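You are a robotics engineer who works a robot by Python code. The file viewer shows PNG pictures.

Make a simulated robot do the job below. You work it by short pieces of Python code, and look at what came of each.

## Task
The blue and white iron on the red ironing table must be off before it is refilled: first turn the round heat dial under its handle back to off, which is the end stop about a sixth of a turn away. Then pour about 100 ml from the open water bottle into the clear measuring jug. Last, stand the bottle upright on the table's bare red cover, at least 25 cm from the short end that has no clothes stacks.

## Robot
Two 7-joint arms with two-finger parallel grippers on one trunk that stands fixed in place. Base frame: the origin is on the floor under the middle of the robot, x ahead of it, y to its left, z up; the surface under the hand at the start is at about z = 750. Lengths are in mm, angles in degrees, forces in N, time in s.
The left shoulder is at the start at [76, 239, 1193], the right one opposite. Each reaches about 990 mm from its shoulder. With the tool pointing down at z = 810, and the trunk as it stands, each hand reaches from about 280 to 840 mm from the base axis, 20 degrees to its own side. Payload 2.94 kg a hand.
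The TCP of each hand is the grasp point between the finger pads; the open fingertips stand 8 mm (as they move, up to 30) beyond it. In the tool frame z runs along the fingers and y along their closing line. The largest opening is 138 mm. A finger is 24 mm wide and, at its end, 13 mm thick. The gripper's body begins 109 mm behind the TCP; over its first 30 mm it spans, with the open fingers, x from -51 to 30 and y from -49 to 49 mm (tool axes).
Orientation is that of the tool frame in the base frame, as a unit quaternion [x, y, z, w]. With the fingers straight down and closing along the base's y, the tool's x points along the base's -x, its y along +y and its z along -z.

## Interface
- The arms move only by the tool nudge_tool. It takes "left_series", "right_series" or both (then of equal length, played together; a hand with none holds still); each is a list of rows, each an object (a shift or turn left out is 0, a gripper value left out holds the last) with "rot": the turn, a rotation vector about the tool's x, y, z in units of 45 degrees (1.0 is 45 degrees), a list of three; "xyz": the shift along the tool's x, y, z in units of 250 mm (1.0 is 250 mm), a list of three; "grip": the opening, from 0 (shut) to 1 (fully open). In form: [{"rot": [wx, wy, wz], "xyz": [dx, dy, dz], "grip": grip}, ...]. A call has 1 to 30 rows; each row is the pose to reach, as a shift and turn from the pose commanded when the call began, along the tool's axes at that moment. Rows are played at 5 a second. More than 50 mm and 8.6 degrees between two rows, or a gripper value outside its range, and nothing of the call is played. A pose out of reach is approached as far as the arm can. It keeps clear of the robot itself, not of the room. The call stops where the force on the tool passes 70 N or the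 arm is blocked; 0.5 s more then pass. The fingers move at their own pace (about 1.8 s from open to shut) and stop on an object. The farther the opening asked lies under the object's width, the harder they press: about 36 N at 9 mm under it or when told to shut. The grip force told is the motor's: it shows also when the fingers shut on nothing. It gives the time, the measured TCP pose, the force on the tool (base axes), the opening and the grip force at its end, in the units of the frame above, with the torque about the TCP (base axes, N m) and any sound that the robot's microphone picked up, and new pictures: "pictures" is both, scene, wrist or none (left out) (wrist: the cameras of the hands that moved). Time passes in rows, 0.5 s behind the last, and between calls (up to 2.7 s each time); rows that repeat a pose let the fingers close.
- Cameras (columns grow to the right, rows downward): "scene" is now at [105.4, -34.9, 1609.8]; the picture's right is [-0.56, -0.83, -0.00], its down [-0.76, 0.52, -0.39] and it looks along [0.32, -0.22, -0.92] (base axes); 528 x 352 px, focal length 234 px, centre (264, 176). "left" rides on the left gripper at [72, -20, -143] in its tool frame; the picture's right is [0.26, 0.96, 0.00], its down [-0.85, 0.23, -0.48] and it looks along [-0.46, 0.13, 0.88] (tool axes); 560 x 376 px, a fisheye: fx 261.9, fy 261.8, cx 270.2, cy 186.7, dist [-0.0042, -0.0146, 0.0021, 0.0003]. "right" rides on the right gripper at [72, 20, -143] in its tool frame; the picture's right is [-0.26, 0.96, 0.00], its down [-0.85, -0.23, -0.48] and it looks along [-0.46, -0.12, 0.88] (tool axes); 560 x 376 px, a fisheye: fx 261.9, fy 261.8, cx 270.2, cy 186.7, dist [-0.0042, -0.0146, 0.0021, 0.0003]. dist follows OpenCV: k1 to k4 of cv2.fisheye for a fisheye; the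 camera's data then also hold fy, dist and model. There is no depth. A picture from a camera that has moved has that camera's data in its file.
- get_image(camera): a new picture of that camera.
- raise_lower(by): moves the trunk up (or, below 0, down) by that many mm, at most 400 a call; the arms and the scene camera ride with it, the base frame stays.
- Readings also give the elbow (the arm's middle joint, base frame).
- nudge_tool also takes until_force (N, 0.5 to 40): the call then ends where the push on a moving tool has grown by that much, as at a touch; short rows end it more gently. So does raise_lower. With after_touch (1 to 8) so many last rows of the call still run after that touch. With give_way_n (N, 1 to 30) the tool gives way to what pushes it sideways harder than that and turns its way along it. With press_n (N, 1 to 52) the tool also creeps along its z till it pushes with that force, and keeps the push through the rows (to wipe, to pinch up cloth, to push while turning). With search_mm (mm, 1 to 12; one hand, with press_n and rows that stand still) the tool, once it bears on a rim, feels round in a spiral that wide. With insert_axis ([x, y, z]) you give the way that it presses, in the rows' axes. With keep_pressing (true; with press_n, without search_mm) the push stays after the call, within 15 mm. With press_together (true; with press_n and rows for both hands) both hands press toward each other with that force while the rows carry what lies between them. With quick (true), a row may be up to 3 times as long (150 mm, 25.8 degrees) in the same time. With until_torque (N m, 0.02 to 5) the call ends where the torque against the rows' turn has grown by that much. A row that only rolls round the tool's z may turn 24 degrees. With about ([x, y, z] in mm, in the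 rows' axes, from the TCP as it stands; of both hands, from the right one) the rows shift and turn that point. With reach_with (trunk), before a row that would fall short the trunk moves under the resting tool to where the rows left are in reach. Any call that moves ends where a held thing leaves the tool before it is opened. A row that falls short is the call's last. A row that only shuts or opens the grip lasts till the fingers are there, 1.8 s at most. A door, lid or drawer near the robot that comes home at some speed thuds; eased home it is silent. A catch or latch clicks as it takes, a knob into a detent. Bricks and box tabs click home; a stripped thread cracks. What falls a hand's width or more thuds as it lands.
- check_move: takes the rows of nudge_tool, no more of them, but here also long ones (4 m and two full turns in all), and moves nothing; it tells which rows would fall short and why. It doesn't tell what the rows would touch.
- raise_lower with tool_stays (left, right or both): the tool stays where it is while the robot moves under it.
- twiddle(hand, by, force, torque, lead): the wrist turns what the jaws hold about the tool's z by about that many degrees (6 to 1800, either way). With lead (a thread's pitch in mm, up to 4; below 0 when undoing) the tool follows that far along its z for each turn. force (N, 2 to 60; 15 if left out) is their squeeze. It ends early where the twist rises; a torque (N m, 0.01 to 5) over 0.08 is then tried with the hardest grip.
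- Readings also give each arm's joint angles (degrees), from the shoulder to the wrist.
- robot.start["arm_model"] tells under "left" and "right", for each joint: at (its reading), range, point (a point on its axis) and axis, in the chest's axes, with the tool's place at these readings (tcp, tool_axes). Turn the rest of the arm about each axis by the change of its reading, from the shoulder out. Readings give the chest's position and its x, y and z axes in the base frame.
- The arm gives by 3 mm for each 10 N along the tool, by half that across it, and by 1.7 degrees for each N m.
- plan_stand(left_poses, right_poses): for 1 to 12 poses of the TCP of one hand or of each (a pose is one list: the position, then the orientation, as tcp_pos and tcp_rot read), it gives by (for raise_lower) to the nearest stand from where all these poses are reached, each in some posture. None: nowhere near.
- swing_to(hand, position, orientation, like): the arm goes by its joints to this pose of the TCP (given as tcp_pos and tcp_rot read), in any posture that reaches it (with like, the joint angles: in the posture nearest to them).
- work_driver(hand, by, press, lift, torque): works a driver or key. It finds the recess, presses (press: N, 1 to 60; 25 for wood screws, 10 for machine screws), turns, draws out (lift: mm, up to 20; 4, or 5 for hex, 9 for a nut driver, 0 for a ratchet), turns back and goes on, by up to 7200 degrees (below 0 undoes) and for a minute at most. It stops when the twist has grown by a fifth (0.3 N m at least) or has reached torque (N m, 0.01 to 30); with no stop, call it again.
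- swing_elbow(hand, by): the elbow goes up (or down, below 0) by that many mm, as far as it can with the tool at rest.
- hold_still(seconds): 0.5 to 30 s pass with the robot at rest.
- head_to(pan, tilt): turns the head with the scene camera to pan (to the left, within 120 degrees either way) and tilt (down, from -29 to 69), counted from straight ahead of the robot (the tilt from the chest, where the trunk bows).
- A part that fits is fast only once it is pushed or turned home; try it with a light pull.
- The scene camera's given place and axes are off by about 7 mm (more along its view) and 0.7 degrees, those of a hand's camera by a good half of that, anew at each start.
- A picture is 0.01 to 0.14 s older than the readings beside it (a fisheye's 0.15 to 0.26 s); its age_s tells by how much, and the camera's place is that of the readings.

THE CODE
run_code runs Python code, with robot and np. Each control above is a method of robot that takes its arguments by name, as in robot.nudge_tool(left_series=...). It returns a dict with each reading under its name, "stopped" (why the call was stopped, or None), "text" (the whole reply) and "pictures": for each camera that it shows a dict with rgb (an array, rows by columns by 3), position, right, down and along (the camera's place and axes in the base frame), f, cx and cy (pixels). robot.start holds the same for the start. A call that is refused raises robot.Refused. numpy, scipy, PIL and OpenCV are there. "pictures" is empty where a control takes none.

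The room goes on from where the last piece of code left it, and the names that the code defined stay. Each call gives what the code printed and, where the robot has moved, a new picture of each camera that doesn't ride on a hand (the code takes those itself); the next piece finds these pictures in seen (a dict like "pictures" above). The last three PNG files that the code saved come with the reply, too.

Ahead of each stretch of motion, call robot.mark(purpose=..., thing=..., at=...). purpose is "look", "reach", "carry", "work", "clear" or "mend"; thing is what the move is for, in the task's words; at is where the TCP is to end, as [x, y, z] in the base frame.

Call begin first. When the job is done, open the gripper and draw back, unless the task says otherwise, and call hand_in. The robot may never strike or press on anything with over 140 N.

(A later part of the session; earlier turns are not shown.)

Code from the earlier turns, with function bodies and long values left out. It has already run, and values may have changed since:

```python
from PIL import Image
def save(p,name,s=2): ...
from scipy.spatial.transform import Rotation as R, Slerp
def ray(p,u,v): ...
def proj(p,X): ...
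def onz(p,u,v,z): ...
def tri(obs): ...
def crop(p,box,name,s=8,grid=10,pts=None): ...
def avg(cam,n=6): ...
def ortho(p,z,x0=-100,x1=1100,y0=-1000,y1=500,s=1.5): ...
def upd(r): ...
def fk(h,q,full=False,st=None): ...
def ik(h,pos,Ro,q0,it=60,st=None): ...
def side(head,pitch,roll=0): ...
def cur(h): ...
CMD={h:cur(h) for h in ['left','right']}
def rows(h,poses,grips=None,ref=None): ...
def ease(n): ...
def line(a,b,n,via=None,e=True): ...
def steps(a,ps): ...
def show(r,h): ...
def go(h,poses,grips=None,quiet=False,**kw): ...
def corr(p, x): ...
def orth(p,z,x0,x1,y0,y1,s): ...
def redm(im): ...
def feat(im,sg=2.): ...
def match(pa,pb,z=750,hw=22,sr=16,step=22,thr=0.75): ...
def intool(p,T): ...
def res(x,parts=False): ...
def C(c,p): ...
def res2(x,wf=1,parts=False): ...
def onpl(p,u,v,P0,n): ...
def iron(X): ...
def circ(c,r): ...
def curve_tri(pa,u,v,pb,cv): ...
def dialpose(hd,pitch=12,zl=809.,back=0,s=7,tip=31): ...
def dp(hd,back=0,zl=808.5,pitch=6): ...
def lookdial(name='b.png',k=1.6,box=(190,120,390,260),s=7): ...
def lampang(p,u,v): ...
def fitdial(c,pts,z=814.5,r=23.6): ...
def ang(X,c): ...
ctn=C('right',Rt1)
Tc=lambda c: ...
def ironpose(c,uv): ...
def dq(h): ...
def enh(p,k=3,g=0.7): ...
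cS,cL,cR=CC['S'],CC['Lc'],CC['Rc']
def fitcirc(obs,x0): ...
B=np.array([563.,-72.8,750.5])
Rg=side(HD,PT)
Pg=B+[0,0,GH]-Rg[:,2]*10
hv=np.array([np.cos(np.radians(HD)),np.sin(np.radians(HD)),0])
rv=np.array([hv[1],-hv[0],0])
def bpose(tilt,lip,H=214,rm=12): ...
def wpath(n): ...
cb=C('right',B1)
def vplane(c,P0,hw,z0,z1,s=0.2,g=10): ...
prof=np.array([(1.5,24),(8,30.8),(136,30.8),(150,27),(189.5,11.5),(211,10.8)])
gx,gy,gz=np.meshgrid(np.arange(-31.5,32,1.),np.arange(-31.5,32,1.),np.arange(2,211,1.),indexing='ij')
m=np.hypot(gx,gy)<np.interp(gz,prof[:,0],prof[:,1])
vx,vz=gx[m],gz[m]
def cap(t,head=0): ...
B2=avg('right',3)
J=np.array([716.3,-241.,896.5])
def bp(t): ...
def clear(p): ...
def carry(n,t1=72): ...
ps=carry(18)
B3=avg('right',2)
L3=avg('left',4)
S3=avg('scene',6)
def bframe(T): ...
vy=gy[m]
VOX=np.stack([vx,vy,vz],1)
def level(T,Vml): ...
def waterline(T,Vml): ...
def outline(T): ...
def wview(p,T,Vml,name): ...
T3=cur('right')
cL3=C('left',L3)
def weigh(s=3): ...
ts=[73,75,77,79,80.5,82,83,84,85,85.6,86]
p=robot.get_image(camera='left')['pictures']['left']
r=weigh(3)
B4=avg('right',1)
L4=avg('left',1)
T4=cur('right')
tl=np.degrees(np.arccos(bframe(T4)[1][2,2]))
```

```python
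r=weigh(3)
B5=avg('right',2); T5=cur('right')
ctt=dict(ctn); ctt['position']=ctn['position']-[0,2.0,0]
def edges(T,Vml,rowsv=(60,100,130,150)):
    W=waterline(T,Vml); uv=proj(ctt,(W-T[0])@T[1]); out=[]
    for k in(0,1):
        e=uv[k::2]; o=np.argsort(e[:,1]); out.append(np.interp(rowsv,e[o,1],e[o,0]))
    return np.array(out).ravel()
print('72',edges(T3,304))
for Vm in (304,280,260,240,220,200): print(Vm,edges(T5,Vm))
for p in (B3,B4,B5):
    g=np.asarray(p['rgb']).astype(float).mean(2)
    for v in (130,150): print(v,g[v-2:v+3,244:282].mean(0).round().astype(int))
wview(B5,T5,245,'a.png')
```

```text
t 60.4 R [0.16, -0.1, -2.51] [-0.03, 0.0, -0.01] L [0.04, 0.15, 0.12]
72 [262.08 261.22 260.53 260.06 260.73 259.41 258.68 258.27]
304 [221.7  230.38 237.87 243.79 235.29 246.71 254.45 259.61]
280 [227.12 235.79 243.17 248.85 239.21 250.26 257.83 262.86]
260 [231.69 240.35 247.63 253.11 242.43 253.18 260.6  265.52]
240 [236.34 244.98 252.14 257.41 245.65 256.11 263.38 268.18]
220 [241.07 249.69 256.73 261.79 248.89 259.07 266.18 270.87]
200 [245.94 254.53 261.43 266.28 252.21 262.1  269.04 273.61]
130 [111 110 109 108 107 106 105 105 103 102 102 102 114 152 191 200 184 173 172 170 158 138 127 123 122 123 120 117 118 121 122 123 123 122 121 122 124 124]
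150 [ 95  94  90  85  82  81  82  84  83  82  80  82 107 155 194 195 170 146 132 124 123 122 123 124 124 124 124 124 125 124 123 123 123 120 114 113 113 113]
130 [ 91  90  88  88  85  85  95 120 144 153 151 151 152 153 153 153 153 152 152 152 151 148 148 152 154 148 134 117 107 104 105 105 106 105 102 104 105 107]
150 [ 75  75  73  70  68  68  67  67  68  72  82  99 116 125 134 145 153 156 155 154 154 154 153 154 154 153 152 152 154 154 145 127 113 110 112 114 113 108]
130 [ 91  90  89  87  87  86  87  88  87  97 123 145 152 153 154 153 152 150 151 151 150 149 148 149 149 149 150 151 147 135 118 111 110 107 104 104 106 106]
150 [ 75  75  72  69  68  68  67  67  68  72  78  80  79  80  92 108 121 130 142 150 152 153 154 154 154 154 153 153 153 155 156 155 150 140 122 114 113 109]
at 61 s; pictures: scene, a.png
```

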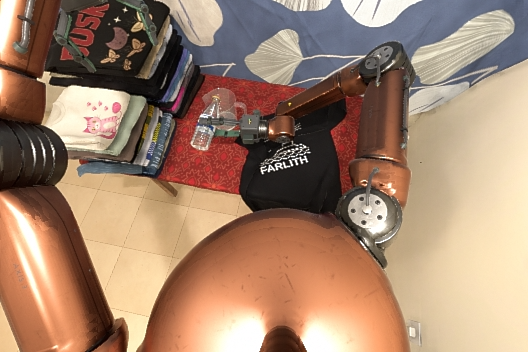

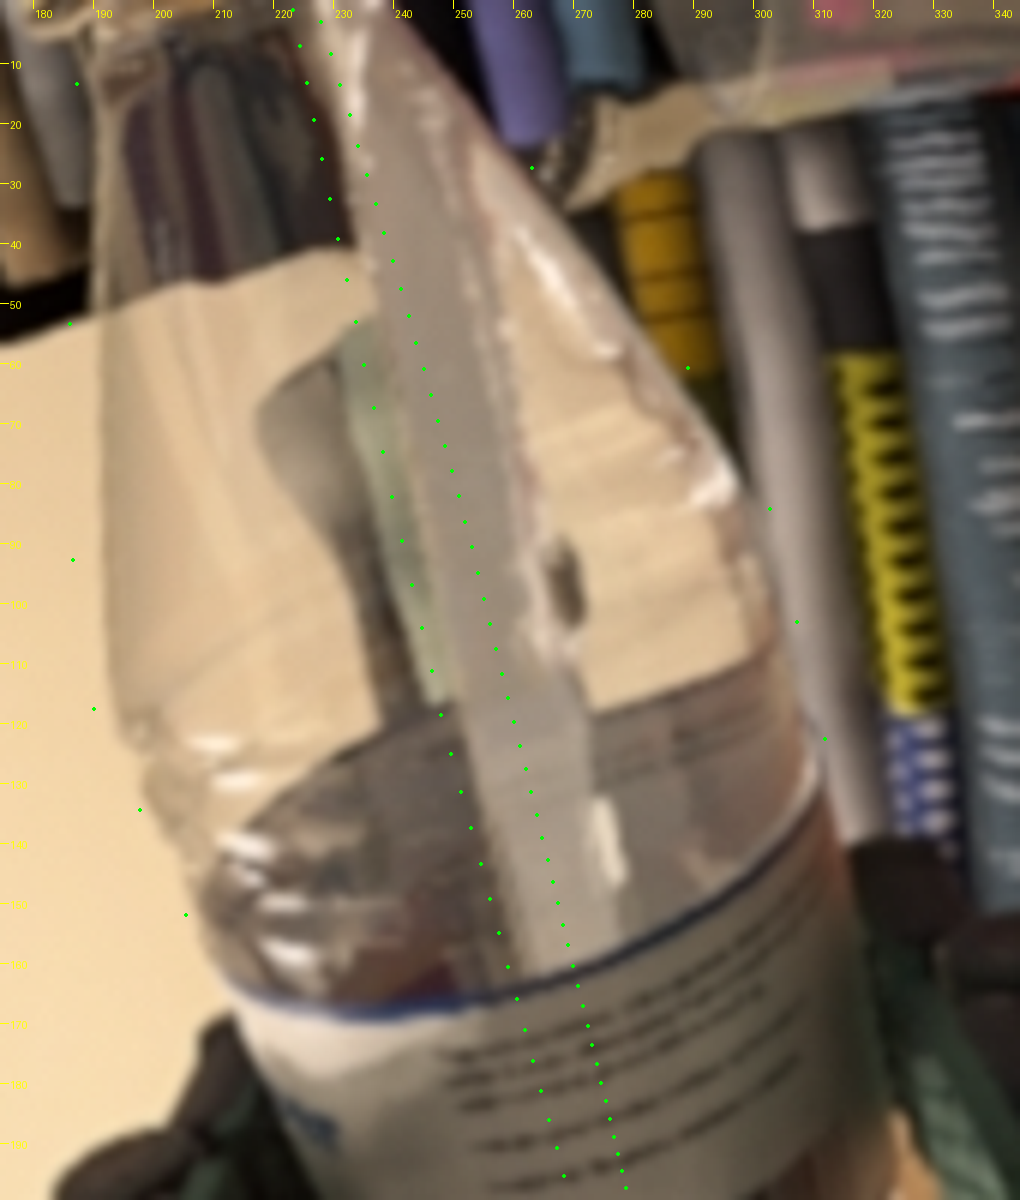

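```python
def asup(p):
    c=dict(ctn); c['rgb']=p['rgb']; c['position']=Pg+Rg@ctt['position']
    for k in['right','down','along']: c[k]=Rg@ctn[k]
    return c
print(asup(B2)['position'],C('right',B2)['position'])
ims=[vplane(c,B,42,725,975,0.22) for c in (cb,asup(B2),asup(B3),asup(B5))]
W=Image.new('RGB',(sum(i.width for i in ims),ims[0].height))
for k,i in enumerate(ims): W.paste(i,(k*i.width,0))
W.save('a.png')
save(B5,'b.png',2)
ims=[vplane(enh(c,1.4,1),J,75,705,915,0.25) for c in (cb,C('right',B2))]
W=Image.new('RGB',(sum(i.width for i in ims),ims[0].height))
for k,i in enumerate(ims): W.paste(i,(k*i.width,0))
W.save('c.png')
```

```text
[ 478.24 -176.01  927.02] [ 478.61 -177.18  926.7 ]
at 61 s; pictures: a.png, b.png, c.png
```

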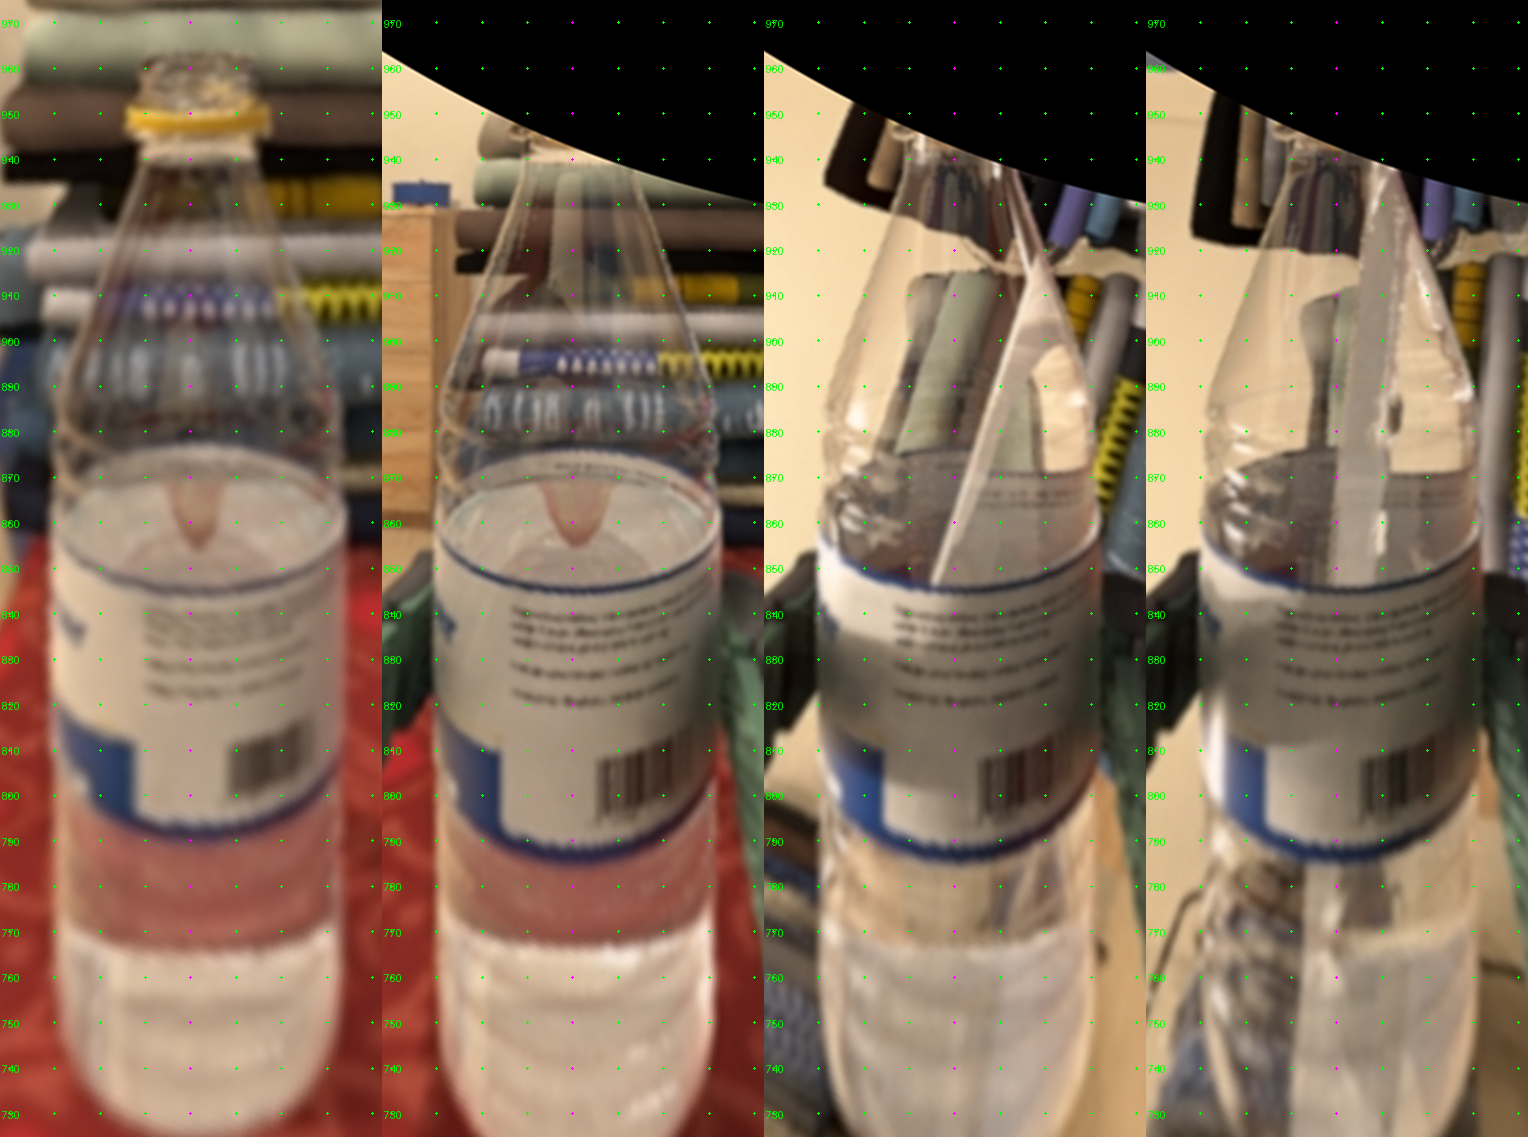

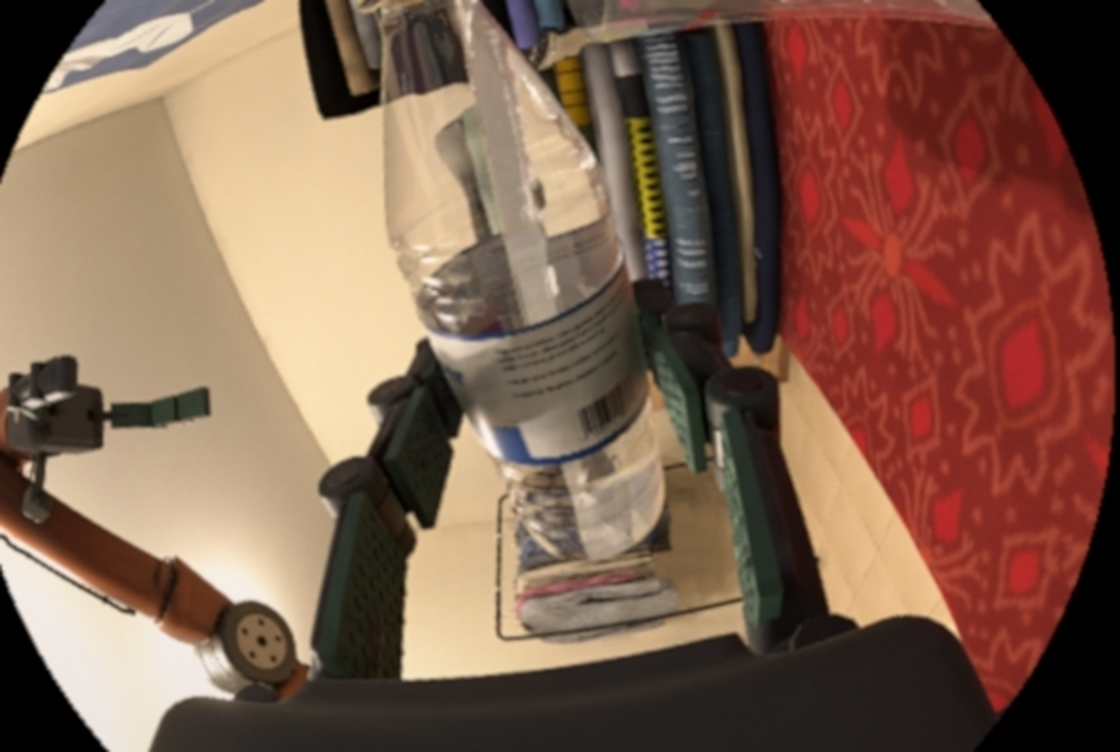

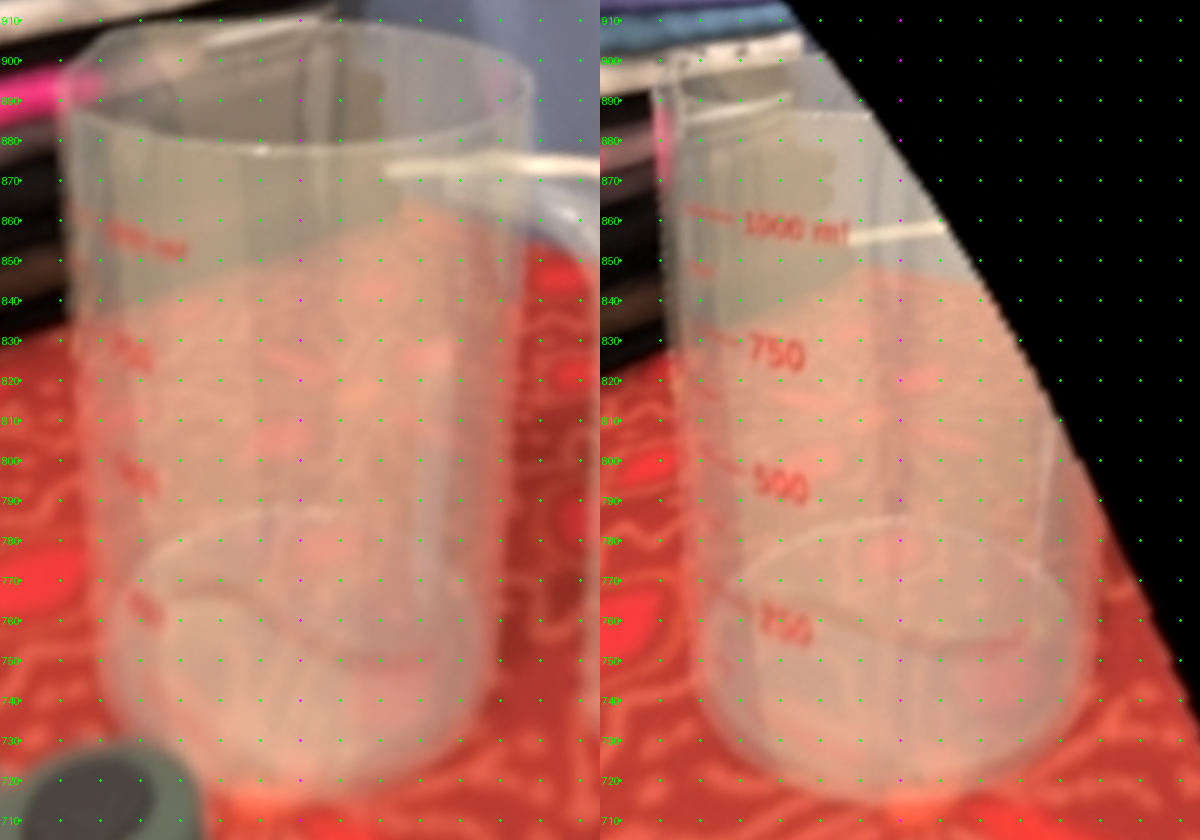

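```python
def edge130(p):
    g=np.asarray(p['rgb']).astype(float).mean(2)[128:133].mean(0)
    th=np.median(g[243:250])*1.36
    for u in range(248,280):
        if g[u]>th: return u-(g[u]-th)/(g[u]-g[u-1])
    return np.nan
Vs=np.arange(260,159,-20.)
def table(T): return np.array([edges(T,v_)[2] for v_ in Vs])
tb5=table(T5); print('B4,B5',[np.interp(edge130(p),tb5,Vs) for p in(B4,B5)])
tb=table(bp(88.9)); print(tb)
p=robot.get_image(camera='right')['pictures']['right']; print('now',np.interp(edge130(p),tb5,Vs))
import re
robot.mark(purpose='work',thing='pour water from the bottle into the measuring jug',at=[float(v) for v in bp(72)[0]])
r=go('right',[bp(t) for t in (87,88,88.7,89)]); T6=cur('right'); t0=r['clock']
log=[];pics=[]
for i in range(9):
    r=upd(robot.hold_still(seconds=0.5))
    p=robot.get_image(camera='right')['pictures']['right']; pics.append(p)
    Vn=np.interp(edge130(p),tb,Vs); log.append((round(r['clock']-t0,1),round(float(Vn),1),r['right_mean force'][2]))
    if Vn<=199 or r['clock']-t0>5.5: break
r=go('right',[bp(t) for t in (86,82,78,74.5,72.5,72)])
print(log,np.degrees(np.arccos(bframe(T6)[1][2,2])))
r=weigh(4)
B7=avg('right',2); T7=cur('right'); L7=avg('left',4)
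wview(pics[-1],T6,197,'c.png'); wview(B7,T7,202,'a.png')
crop(enh(L7,1.1,1),(120,10,275,130),'b.png',8,pts=proj(C('left',L7),waterline(T7,202)))
```

```text
B4,B5 [np.float64(244.98953224902118), np.float64(232.3022274809471)]
[242.53 247.   251.5  256.08 260.73 265.49]
now 232.55780538054074
stopped None t 65.0 pos [611.4, -140.6, 930.9] F [0.5, 0.1, -1.7] T [-0.05, 0.03, 0.03] w 60.7 gf 21.1 q [79.8, 71.3, -113.1, 100.1, -102.8, -46.0, 95.5] elb [315.0, -531.9, 1189.2]
stopped None t 68.2 pos [608.8, -140.5, 908.4] F [-1.1, 0.3, -2.6] T [-0.05, -0.01, -0.04] w 60.7 gf 20.5 q [79.2, 70.6, -113.5, 100.0, -102.1, -43.8, 77.6] elb [319.8, -531.6, 1184.3]
[(0.6, 207.1, -2.18), (1.3, 190.4, -2.25)] 88.94573975457263
t 72.3 R [-0.13, -0.08, -1.97] [-0.02, -0.01, -0.02] L [0.02, -0.08, 0.0]
at 72 s; pictures: scene, c.png, a.png, b.png
```

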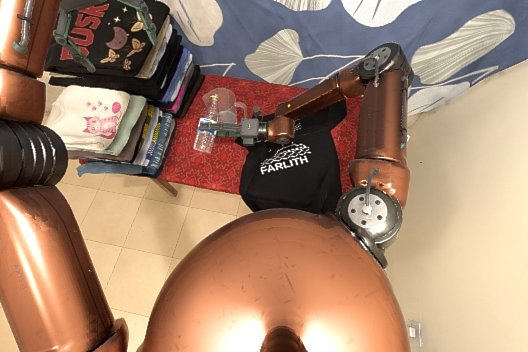

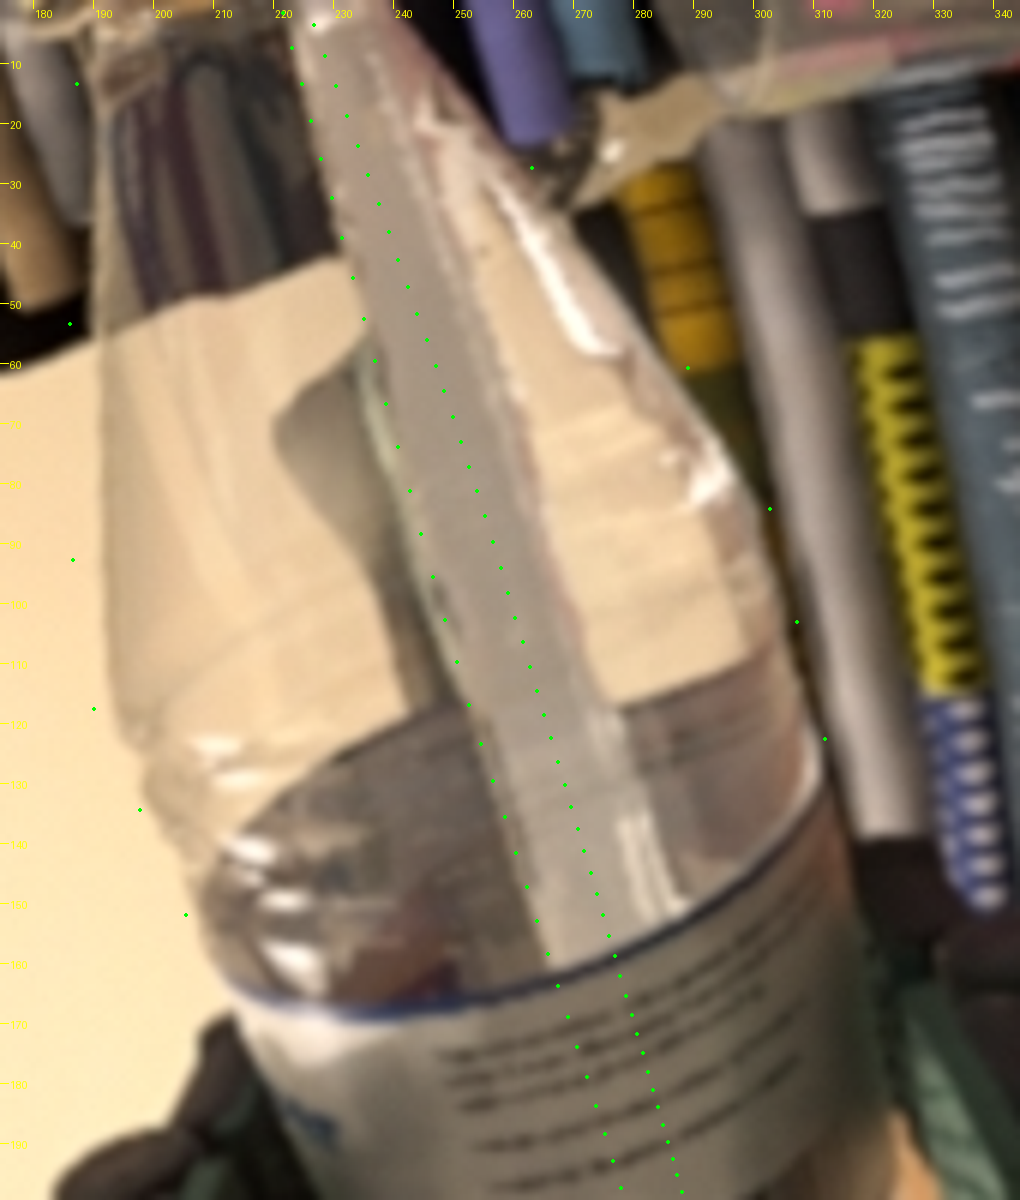

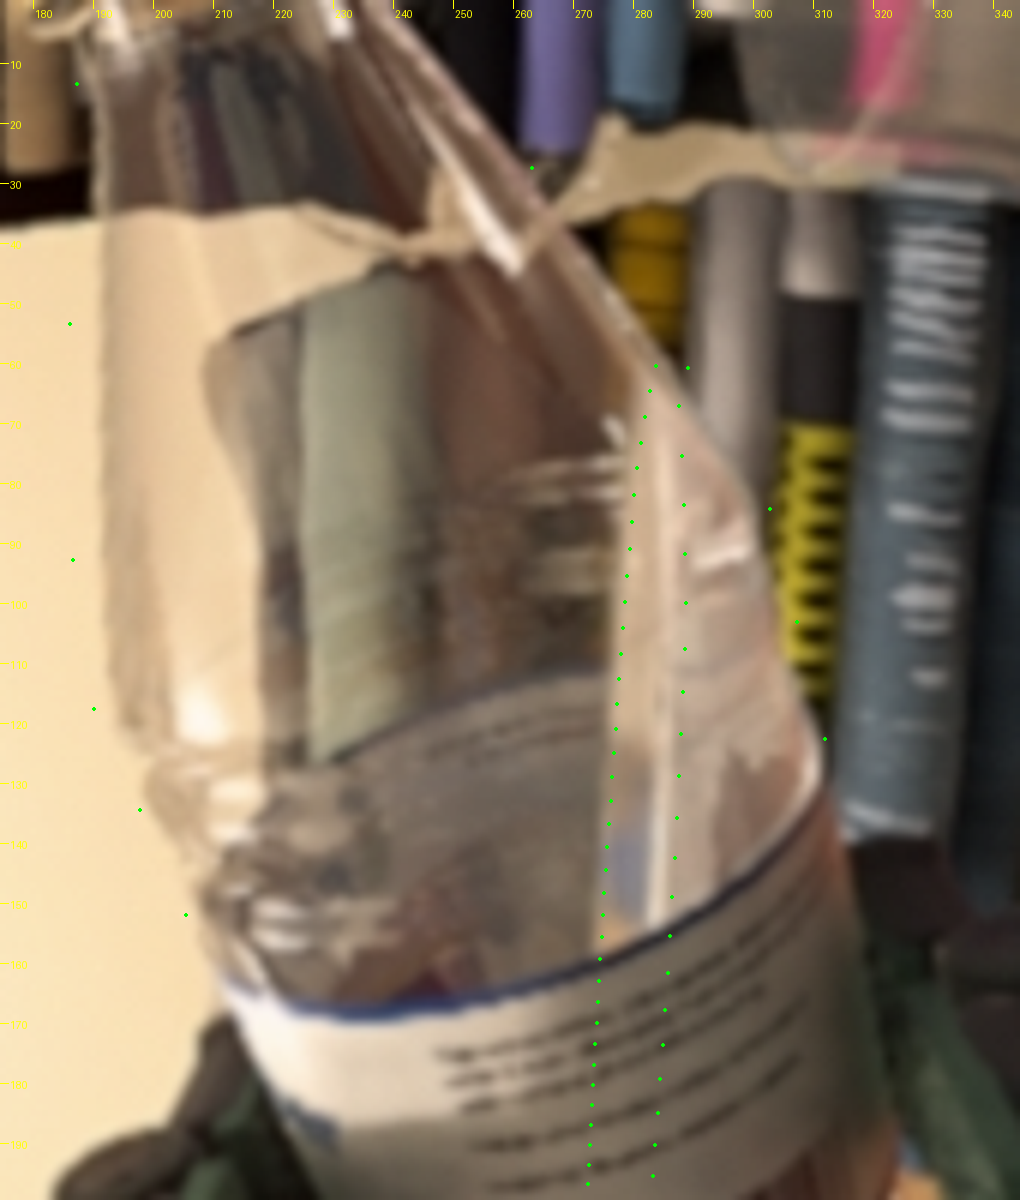

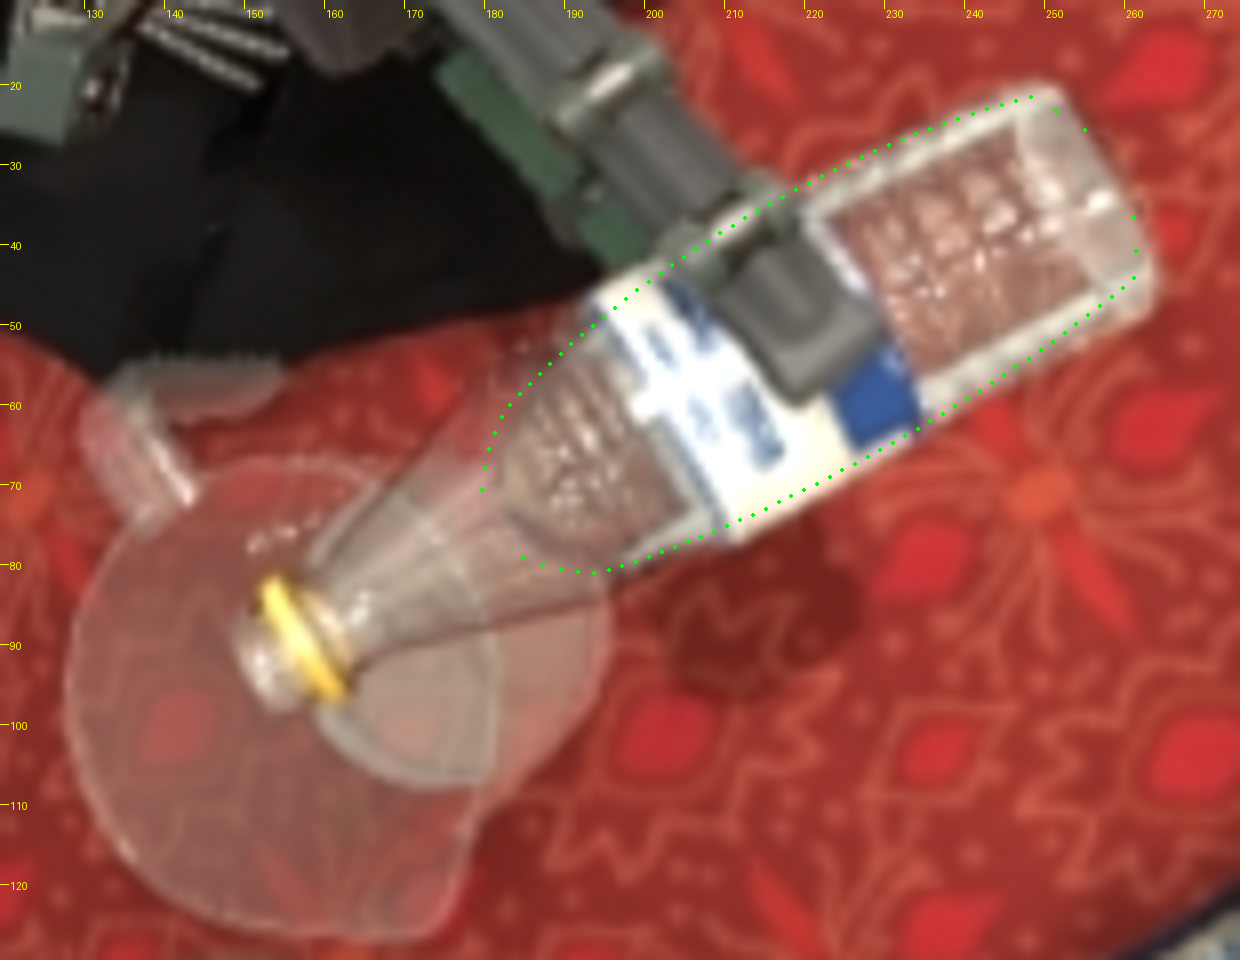

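```python
off=rv*18+hv*4; Pp=Pg+off
e=CMD['right']; ps=[]
for s in 1-ease(15):
    s=max(s,0.); p=(Pp+[0,0,7])*(1-s)**2+2*s*(1-s)*(Pg+[0,0,85])+e[0]*s*s
    ps.append((p,R.from_rotvec(hv*np.radians(72*np.clip((s-0.08)/0.92,0,1))).as_matrix()@Rg))
print(steps(e,ps),[clear(p) for p in ps])
robot.mark(purpose='carry',thing='water bottle, onto the bare red cover',at=[float(v) for v in Pp])
r=go('right',ps)
r=go('right',[(Pp+[0,0,z],Rg) for z in (4,2,0.7,-0.5,-1.5)],until_force=2.5)
B8=avg('right',4); save(B8,'a.png',2)
ims=[vplane(enh(C('right',p),1.4,1),J,75,705,915,0.25) for p in (B2,B8)]
W=Image.new('RGB',(sum(i.width for i in ims),ims[0].height))
for k,i in enumerate(ims): W.paste(i,(k*i.width,0))
W.save('c.png')
```

```text
(np.float64(10.145869187920923), np.float64(7.8144927536231945)) [(17.8, 103.2), (24.7, 100.4), (35.0, 95.8), (47.6, 89.6), (61.2, 82.1), (74.4, 73.6), (85.9, 64.4), (96.0, 54.9), (104.4, 45.5), (110.9, 36.5), (115.9, 28.3), (119.3, 21.3), (119.6, 14.4), (118.6, 9.0), (118.1, 7.0)]
stopped None t 75.8 pos [569.1, -91.6, 839.7] F [-0.4, -0.7, -1.5] T [-0.03, 0.01, -0.04] w 60.7 gf 20.5 q [70.2, 62.8, -114.1, 108.4, -72.8, -46.7, -29.6] elb [332.5, -511.0, 1123.2]
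stopped stopped in row 5 (right hand): the force on the tool changed by as much as was asked; the commanded pose now lies on the row's line, as far along as the tool got t 77.6 pos [570.3, -90.6, 832.2] F [-0.2, 0.8, -1.8] T [0.02, 0.02, -0.01] w 60.7 gf 20.8 q [69.4, 62.1, -113.9, 107.3, -73.5, -46.9, -29.2] elb [335.8, -508.9, 1116.8]
at 78 s; pictures: scene, a.png, c.png
```

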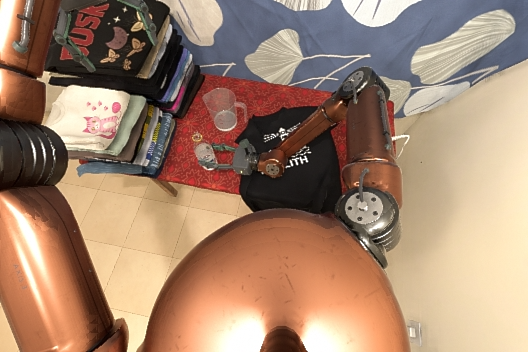

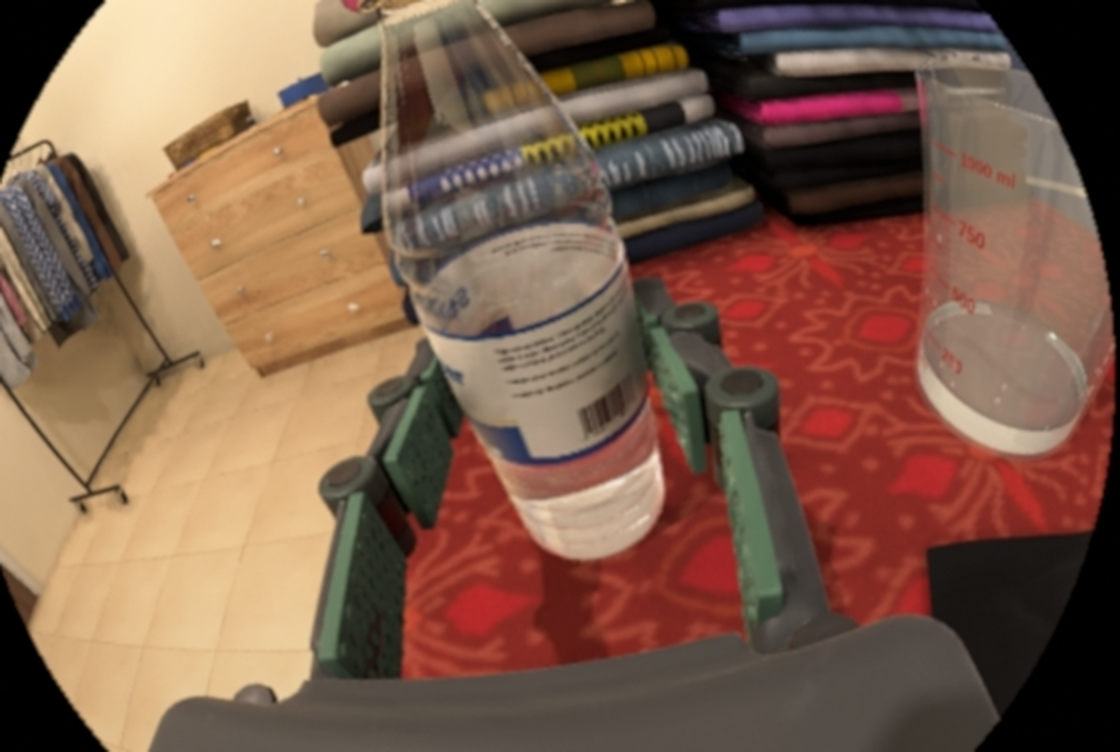

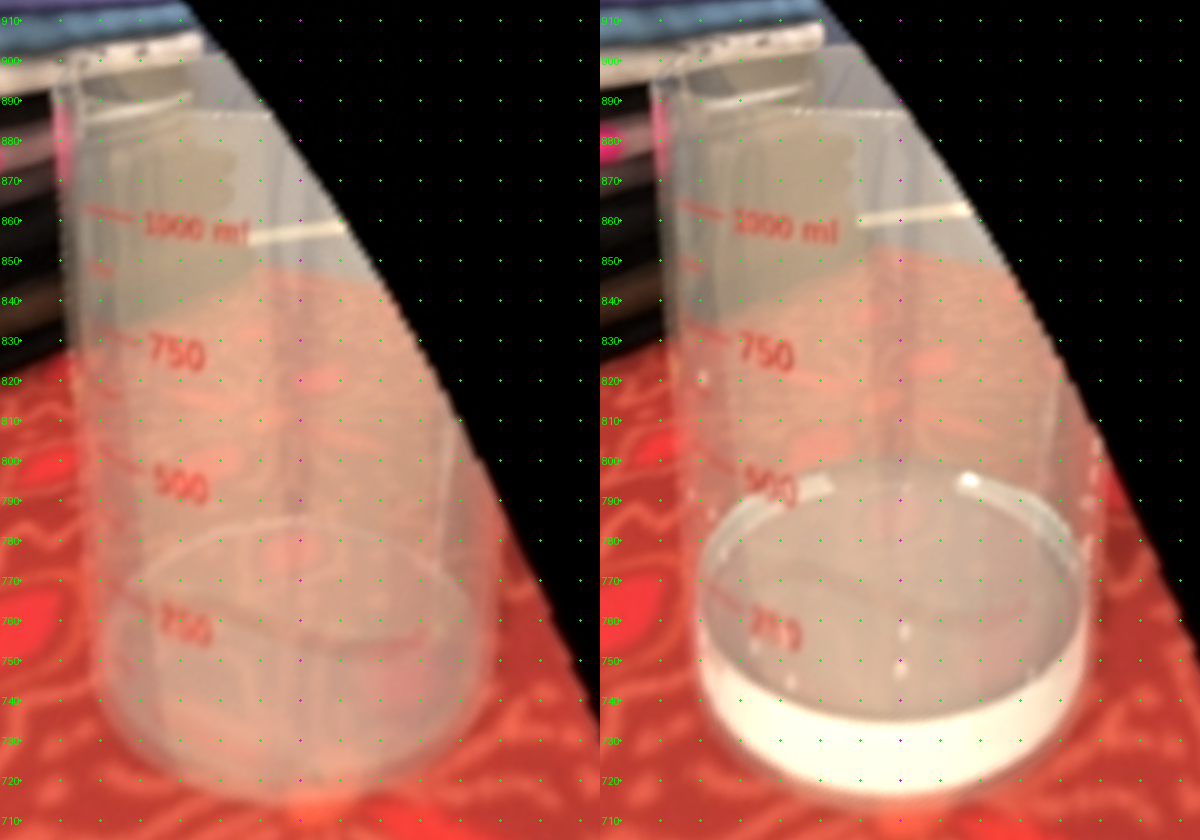

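```python
p0=(CMD['right'][0]-[0,0,0.6],CMD['right'][1])
end=(p0[0]-Rg[:,2]*125+[0,0,55],p0[1])
robot.mark(purpose='clear',thing='water bottle',at=[float(v) for v in end[0]])
ps=[p0,p0]+line(p0,end,7,via=p0[0]-Rg[:,2]*80)
r=go('right',ps,[None]+[0.68]*8)
B9=avg('right',3); save(B9,'a.png',2); L9=avg('left',3); crop(enh(L9,1.2,1),(100,0,320,160),'b.png',5)
S9=avg('scene',3); crop(S9,(140,55,430,225),'c.png',5,grid=0)
c9=C('right',B9); print(proj(c9,B+off+[0,0,198.6])*2, 'distance from free end',(B+off-onz(cS,392,101.5,750))@hv,(B+off-onz(cS,394,160,750))@hv)
```

```text
stopped None t 80.4 pos [477.8, -173.9, 908.2] F [-0.5, 0.9, -0.4] T [0.04, -0.04, -0.01] w 94.5 gf 0.0 q [71.4, 85.1, -118.6, 126.1, -84.8, -45.0, -26.5] elb [229.1, -587.7, 1197.3]
[508.83 145.11] distance from free end 717.9814221369415 733.0430950190074
at 80 s; pictures: scene, a.png, b.png, c.png
```

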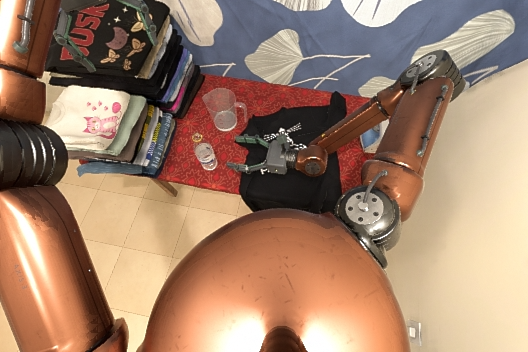

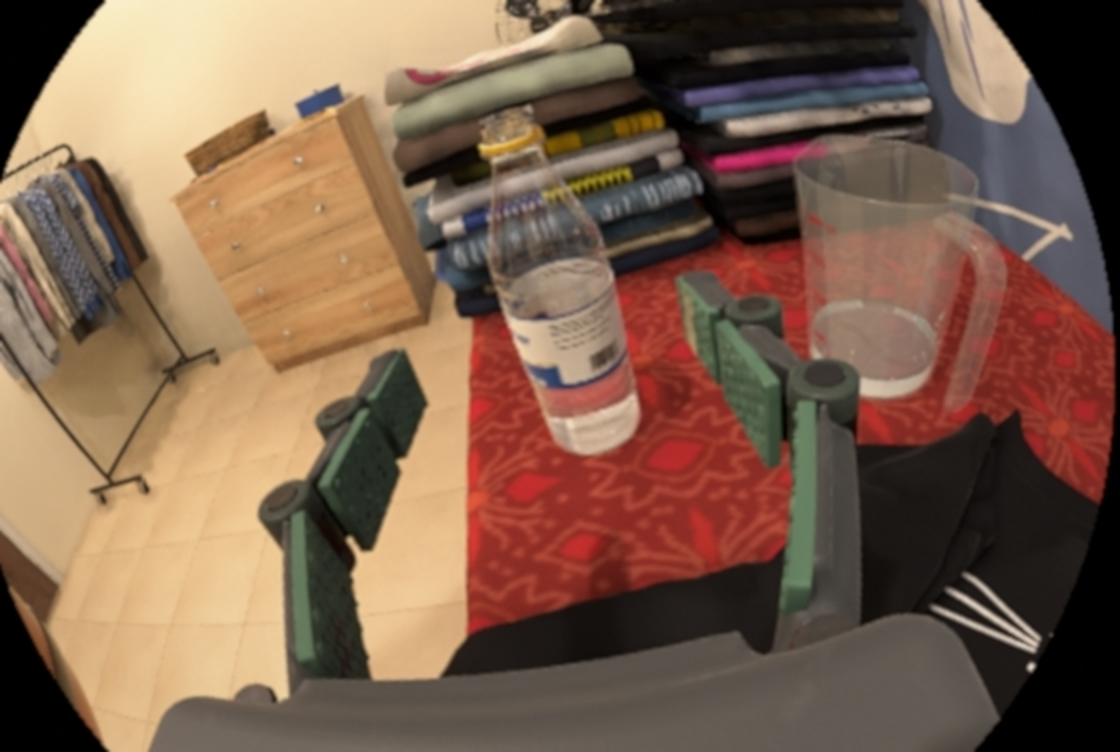

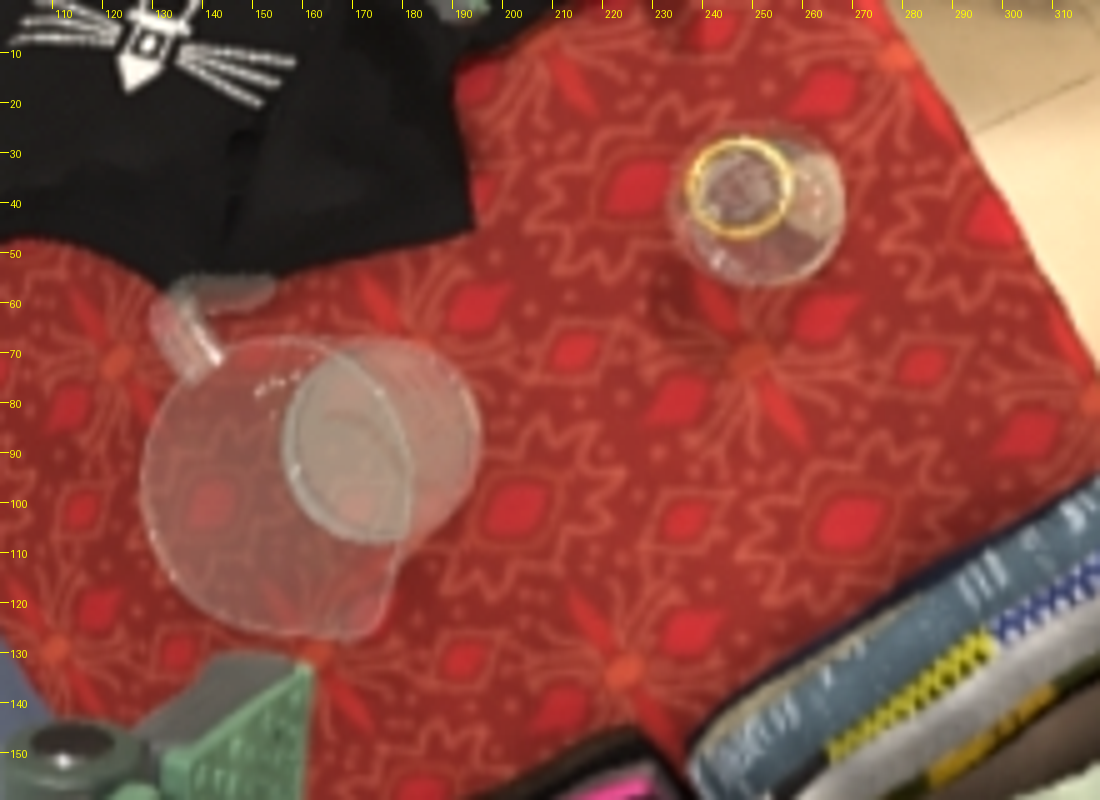

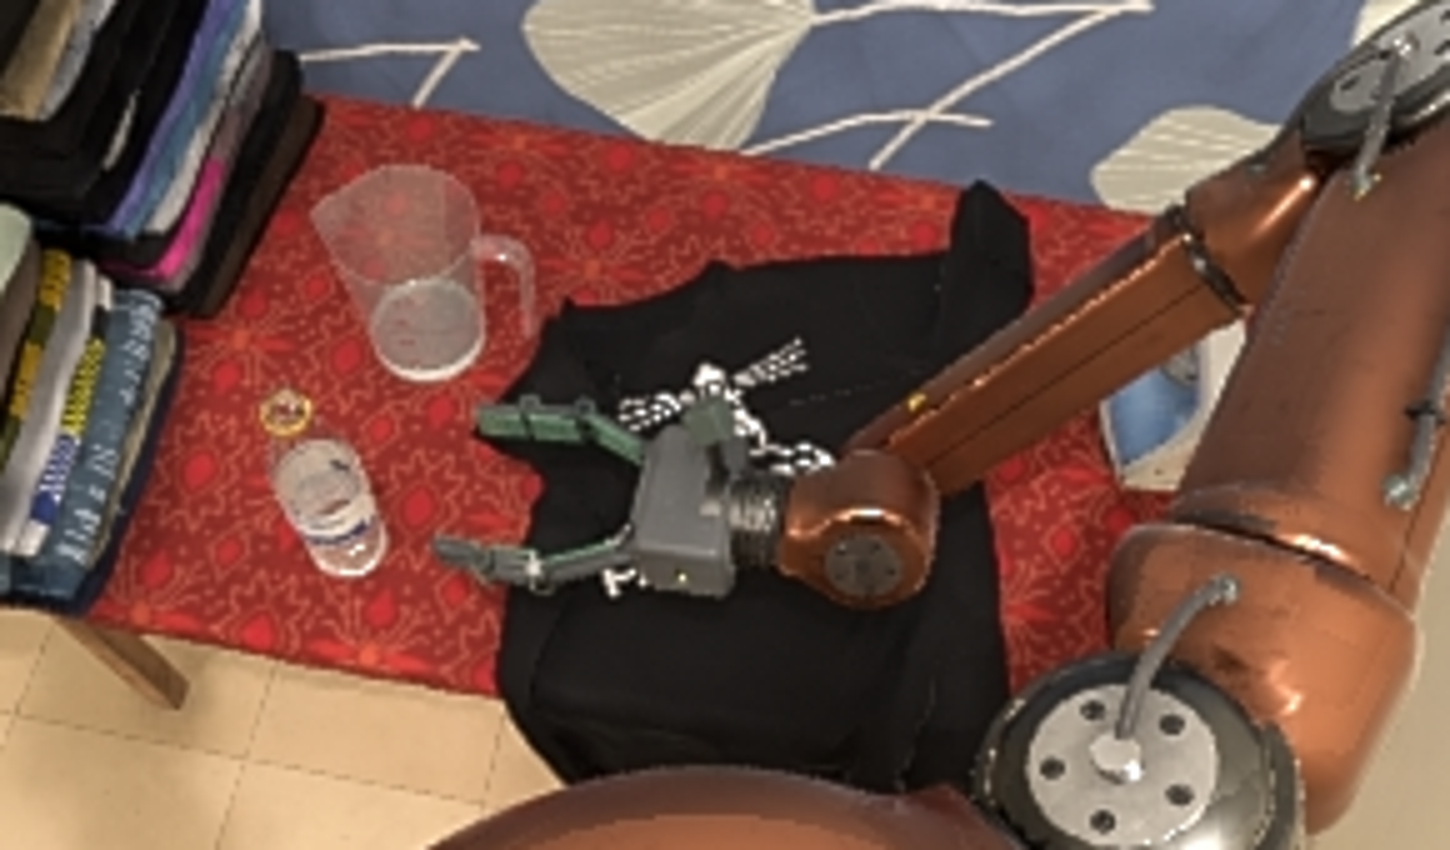

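Request:
hand_in()

```text
Handed in.
```

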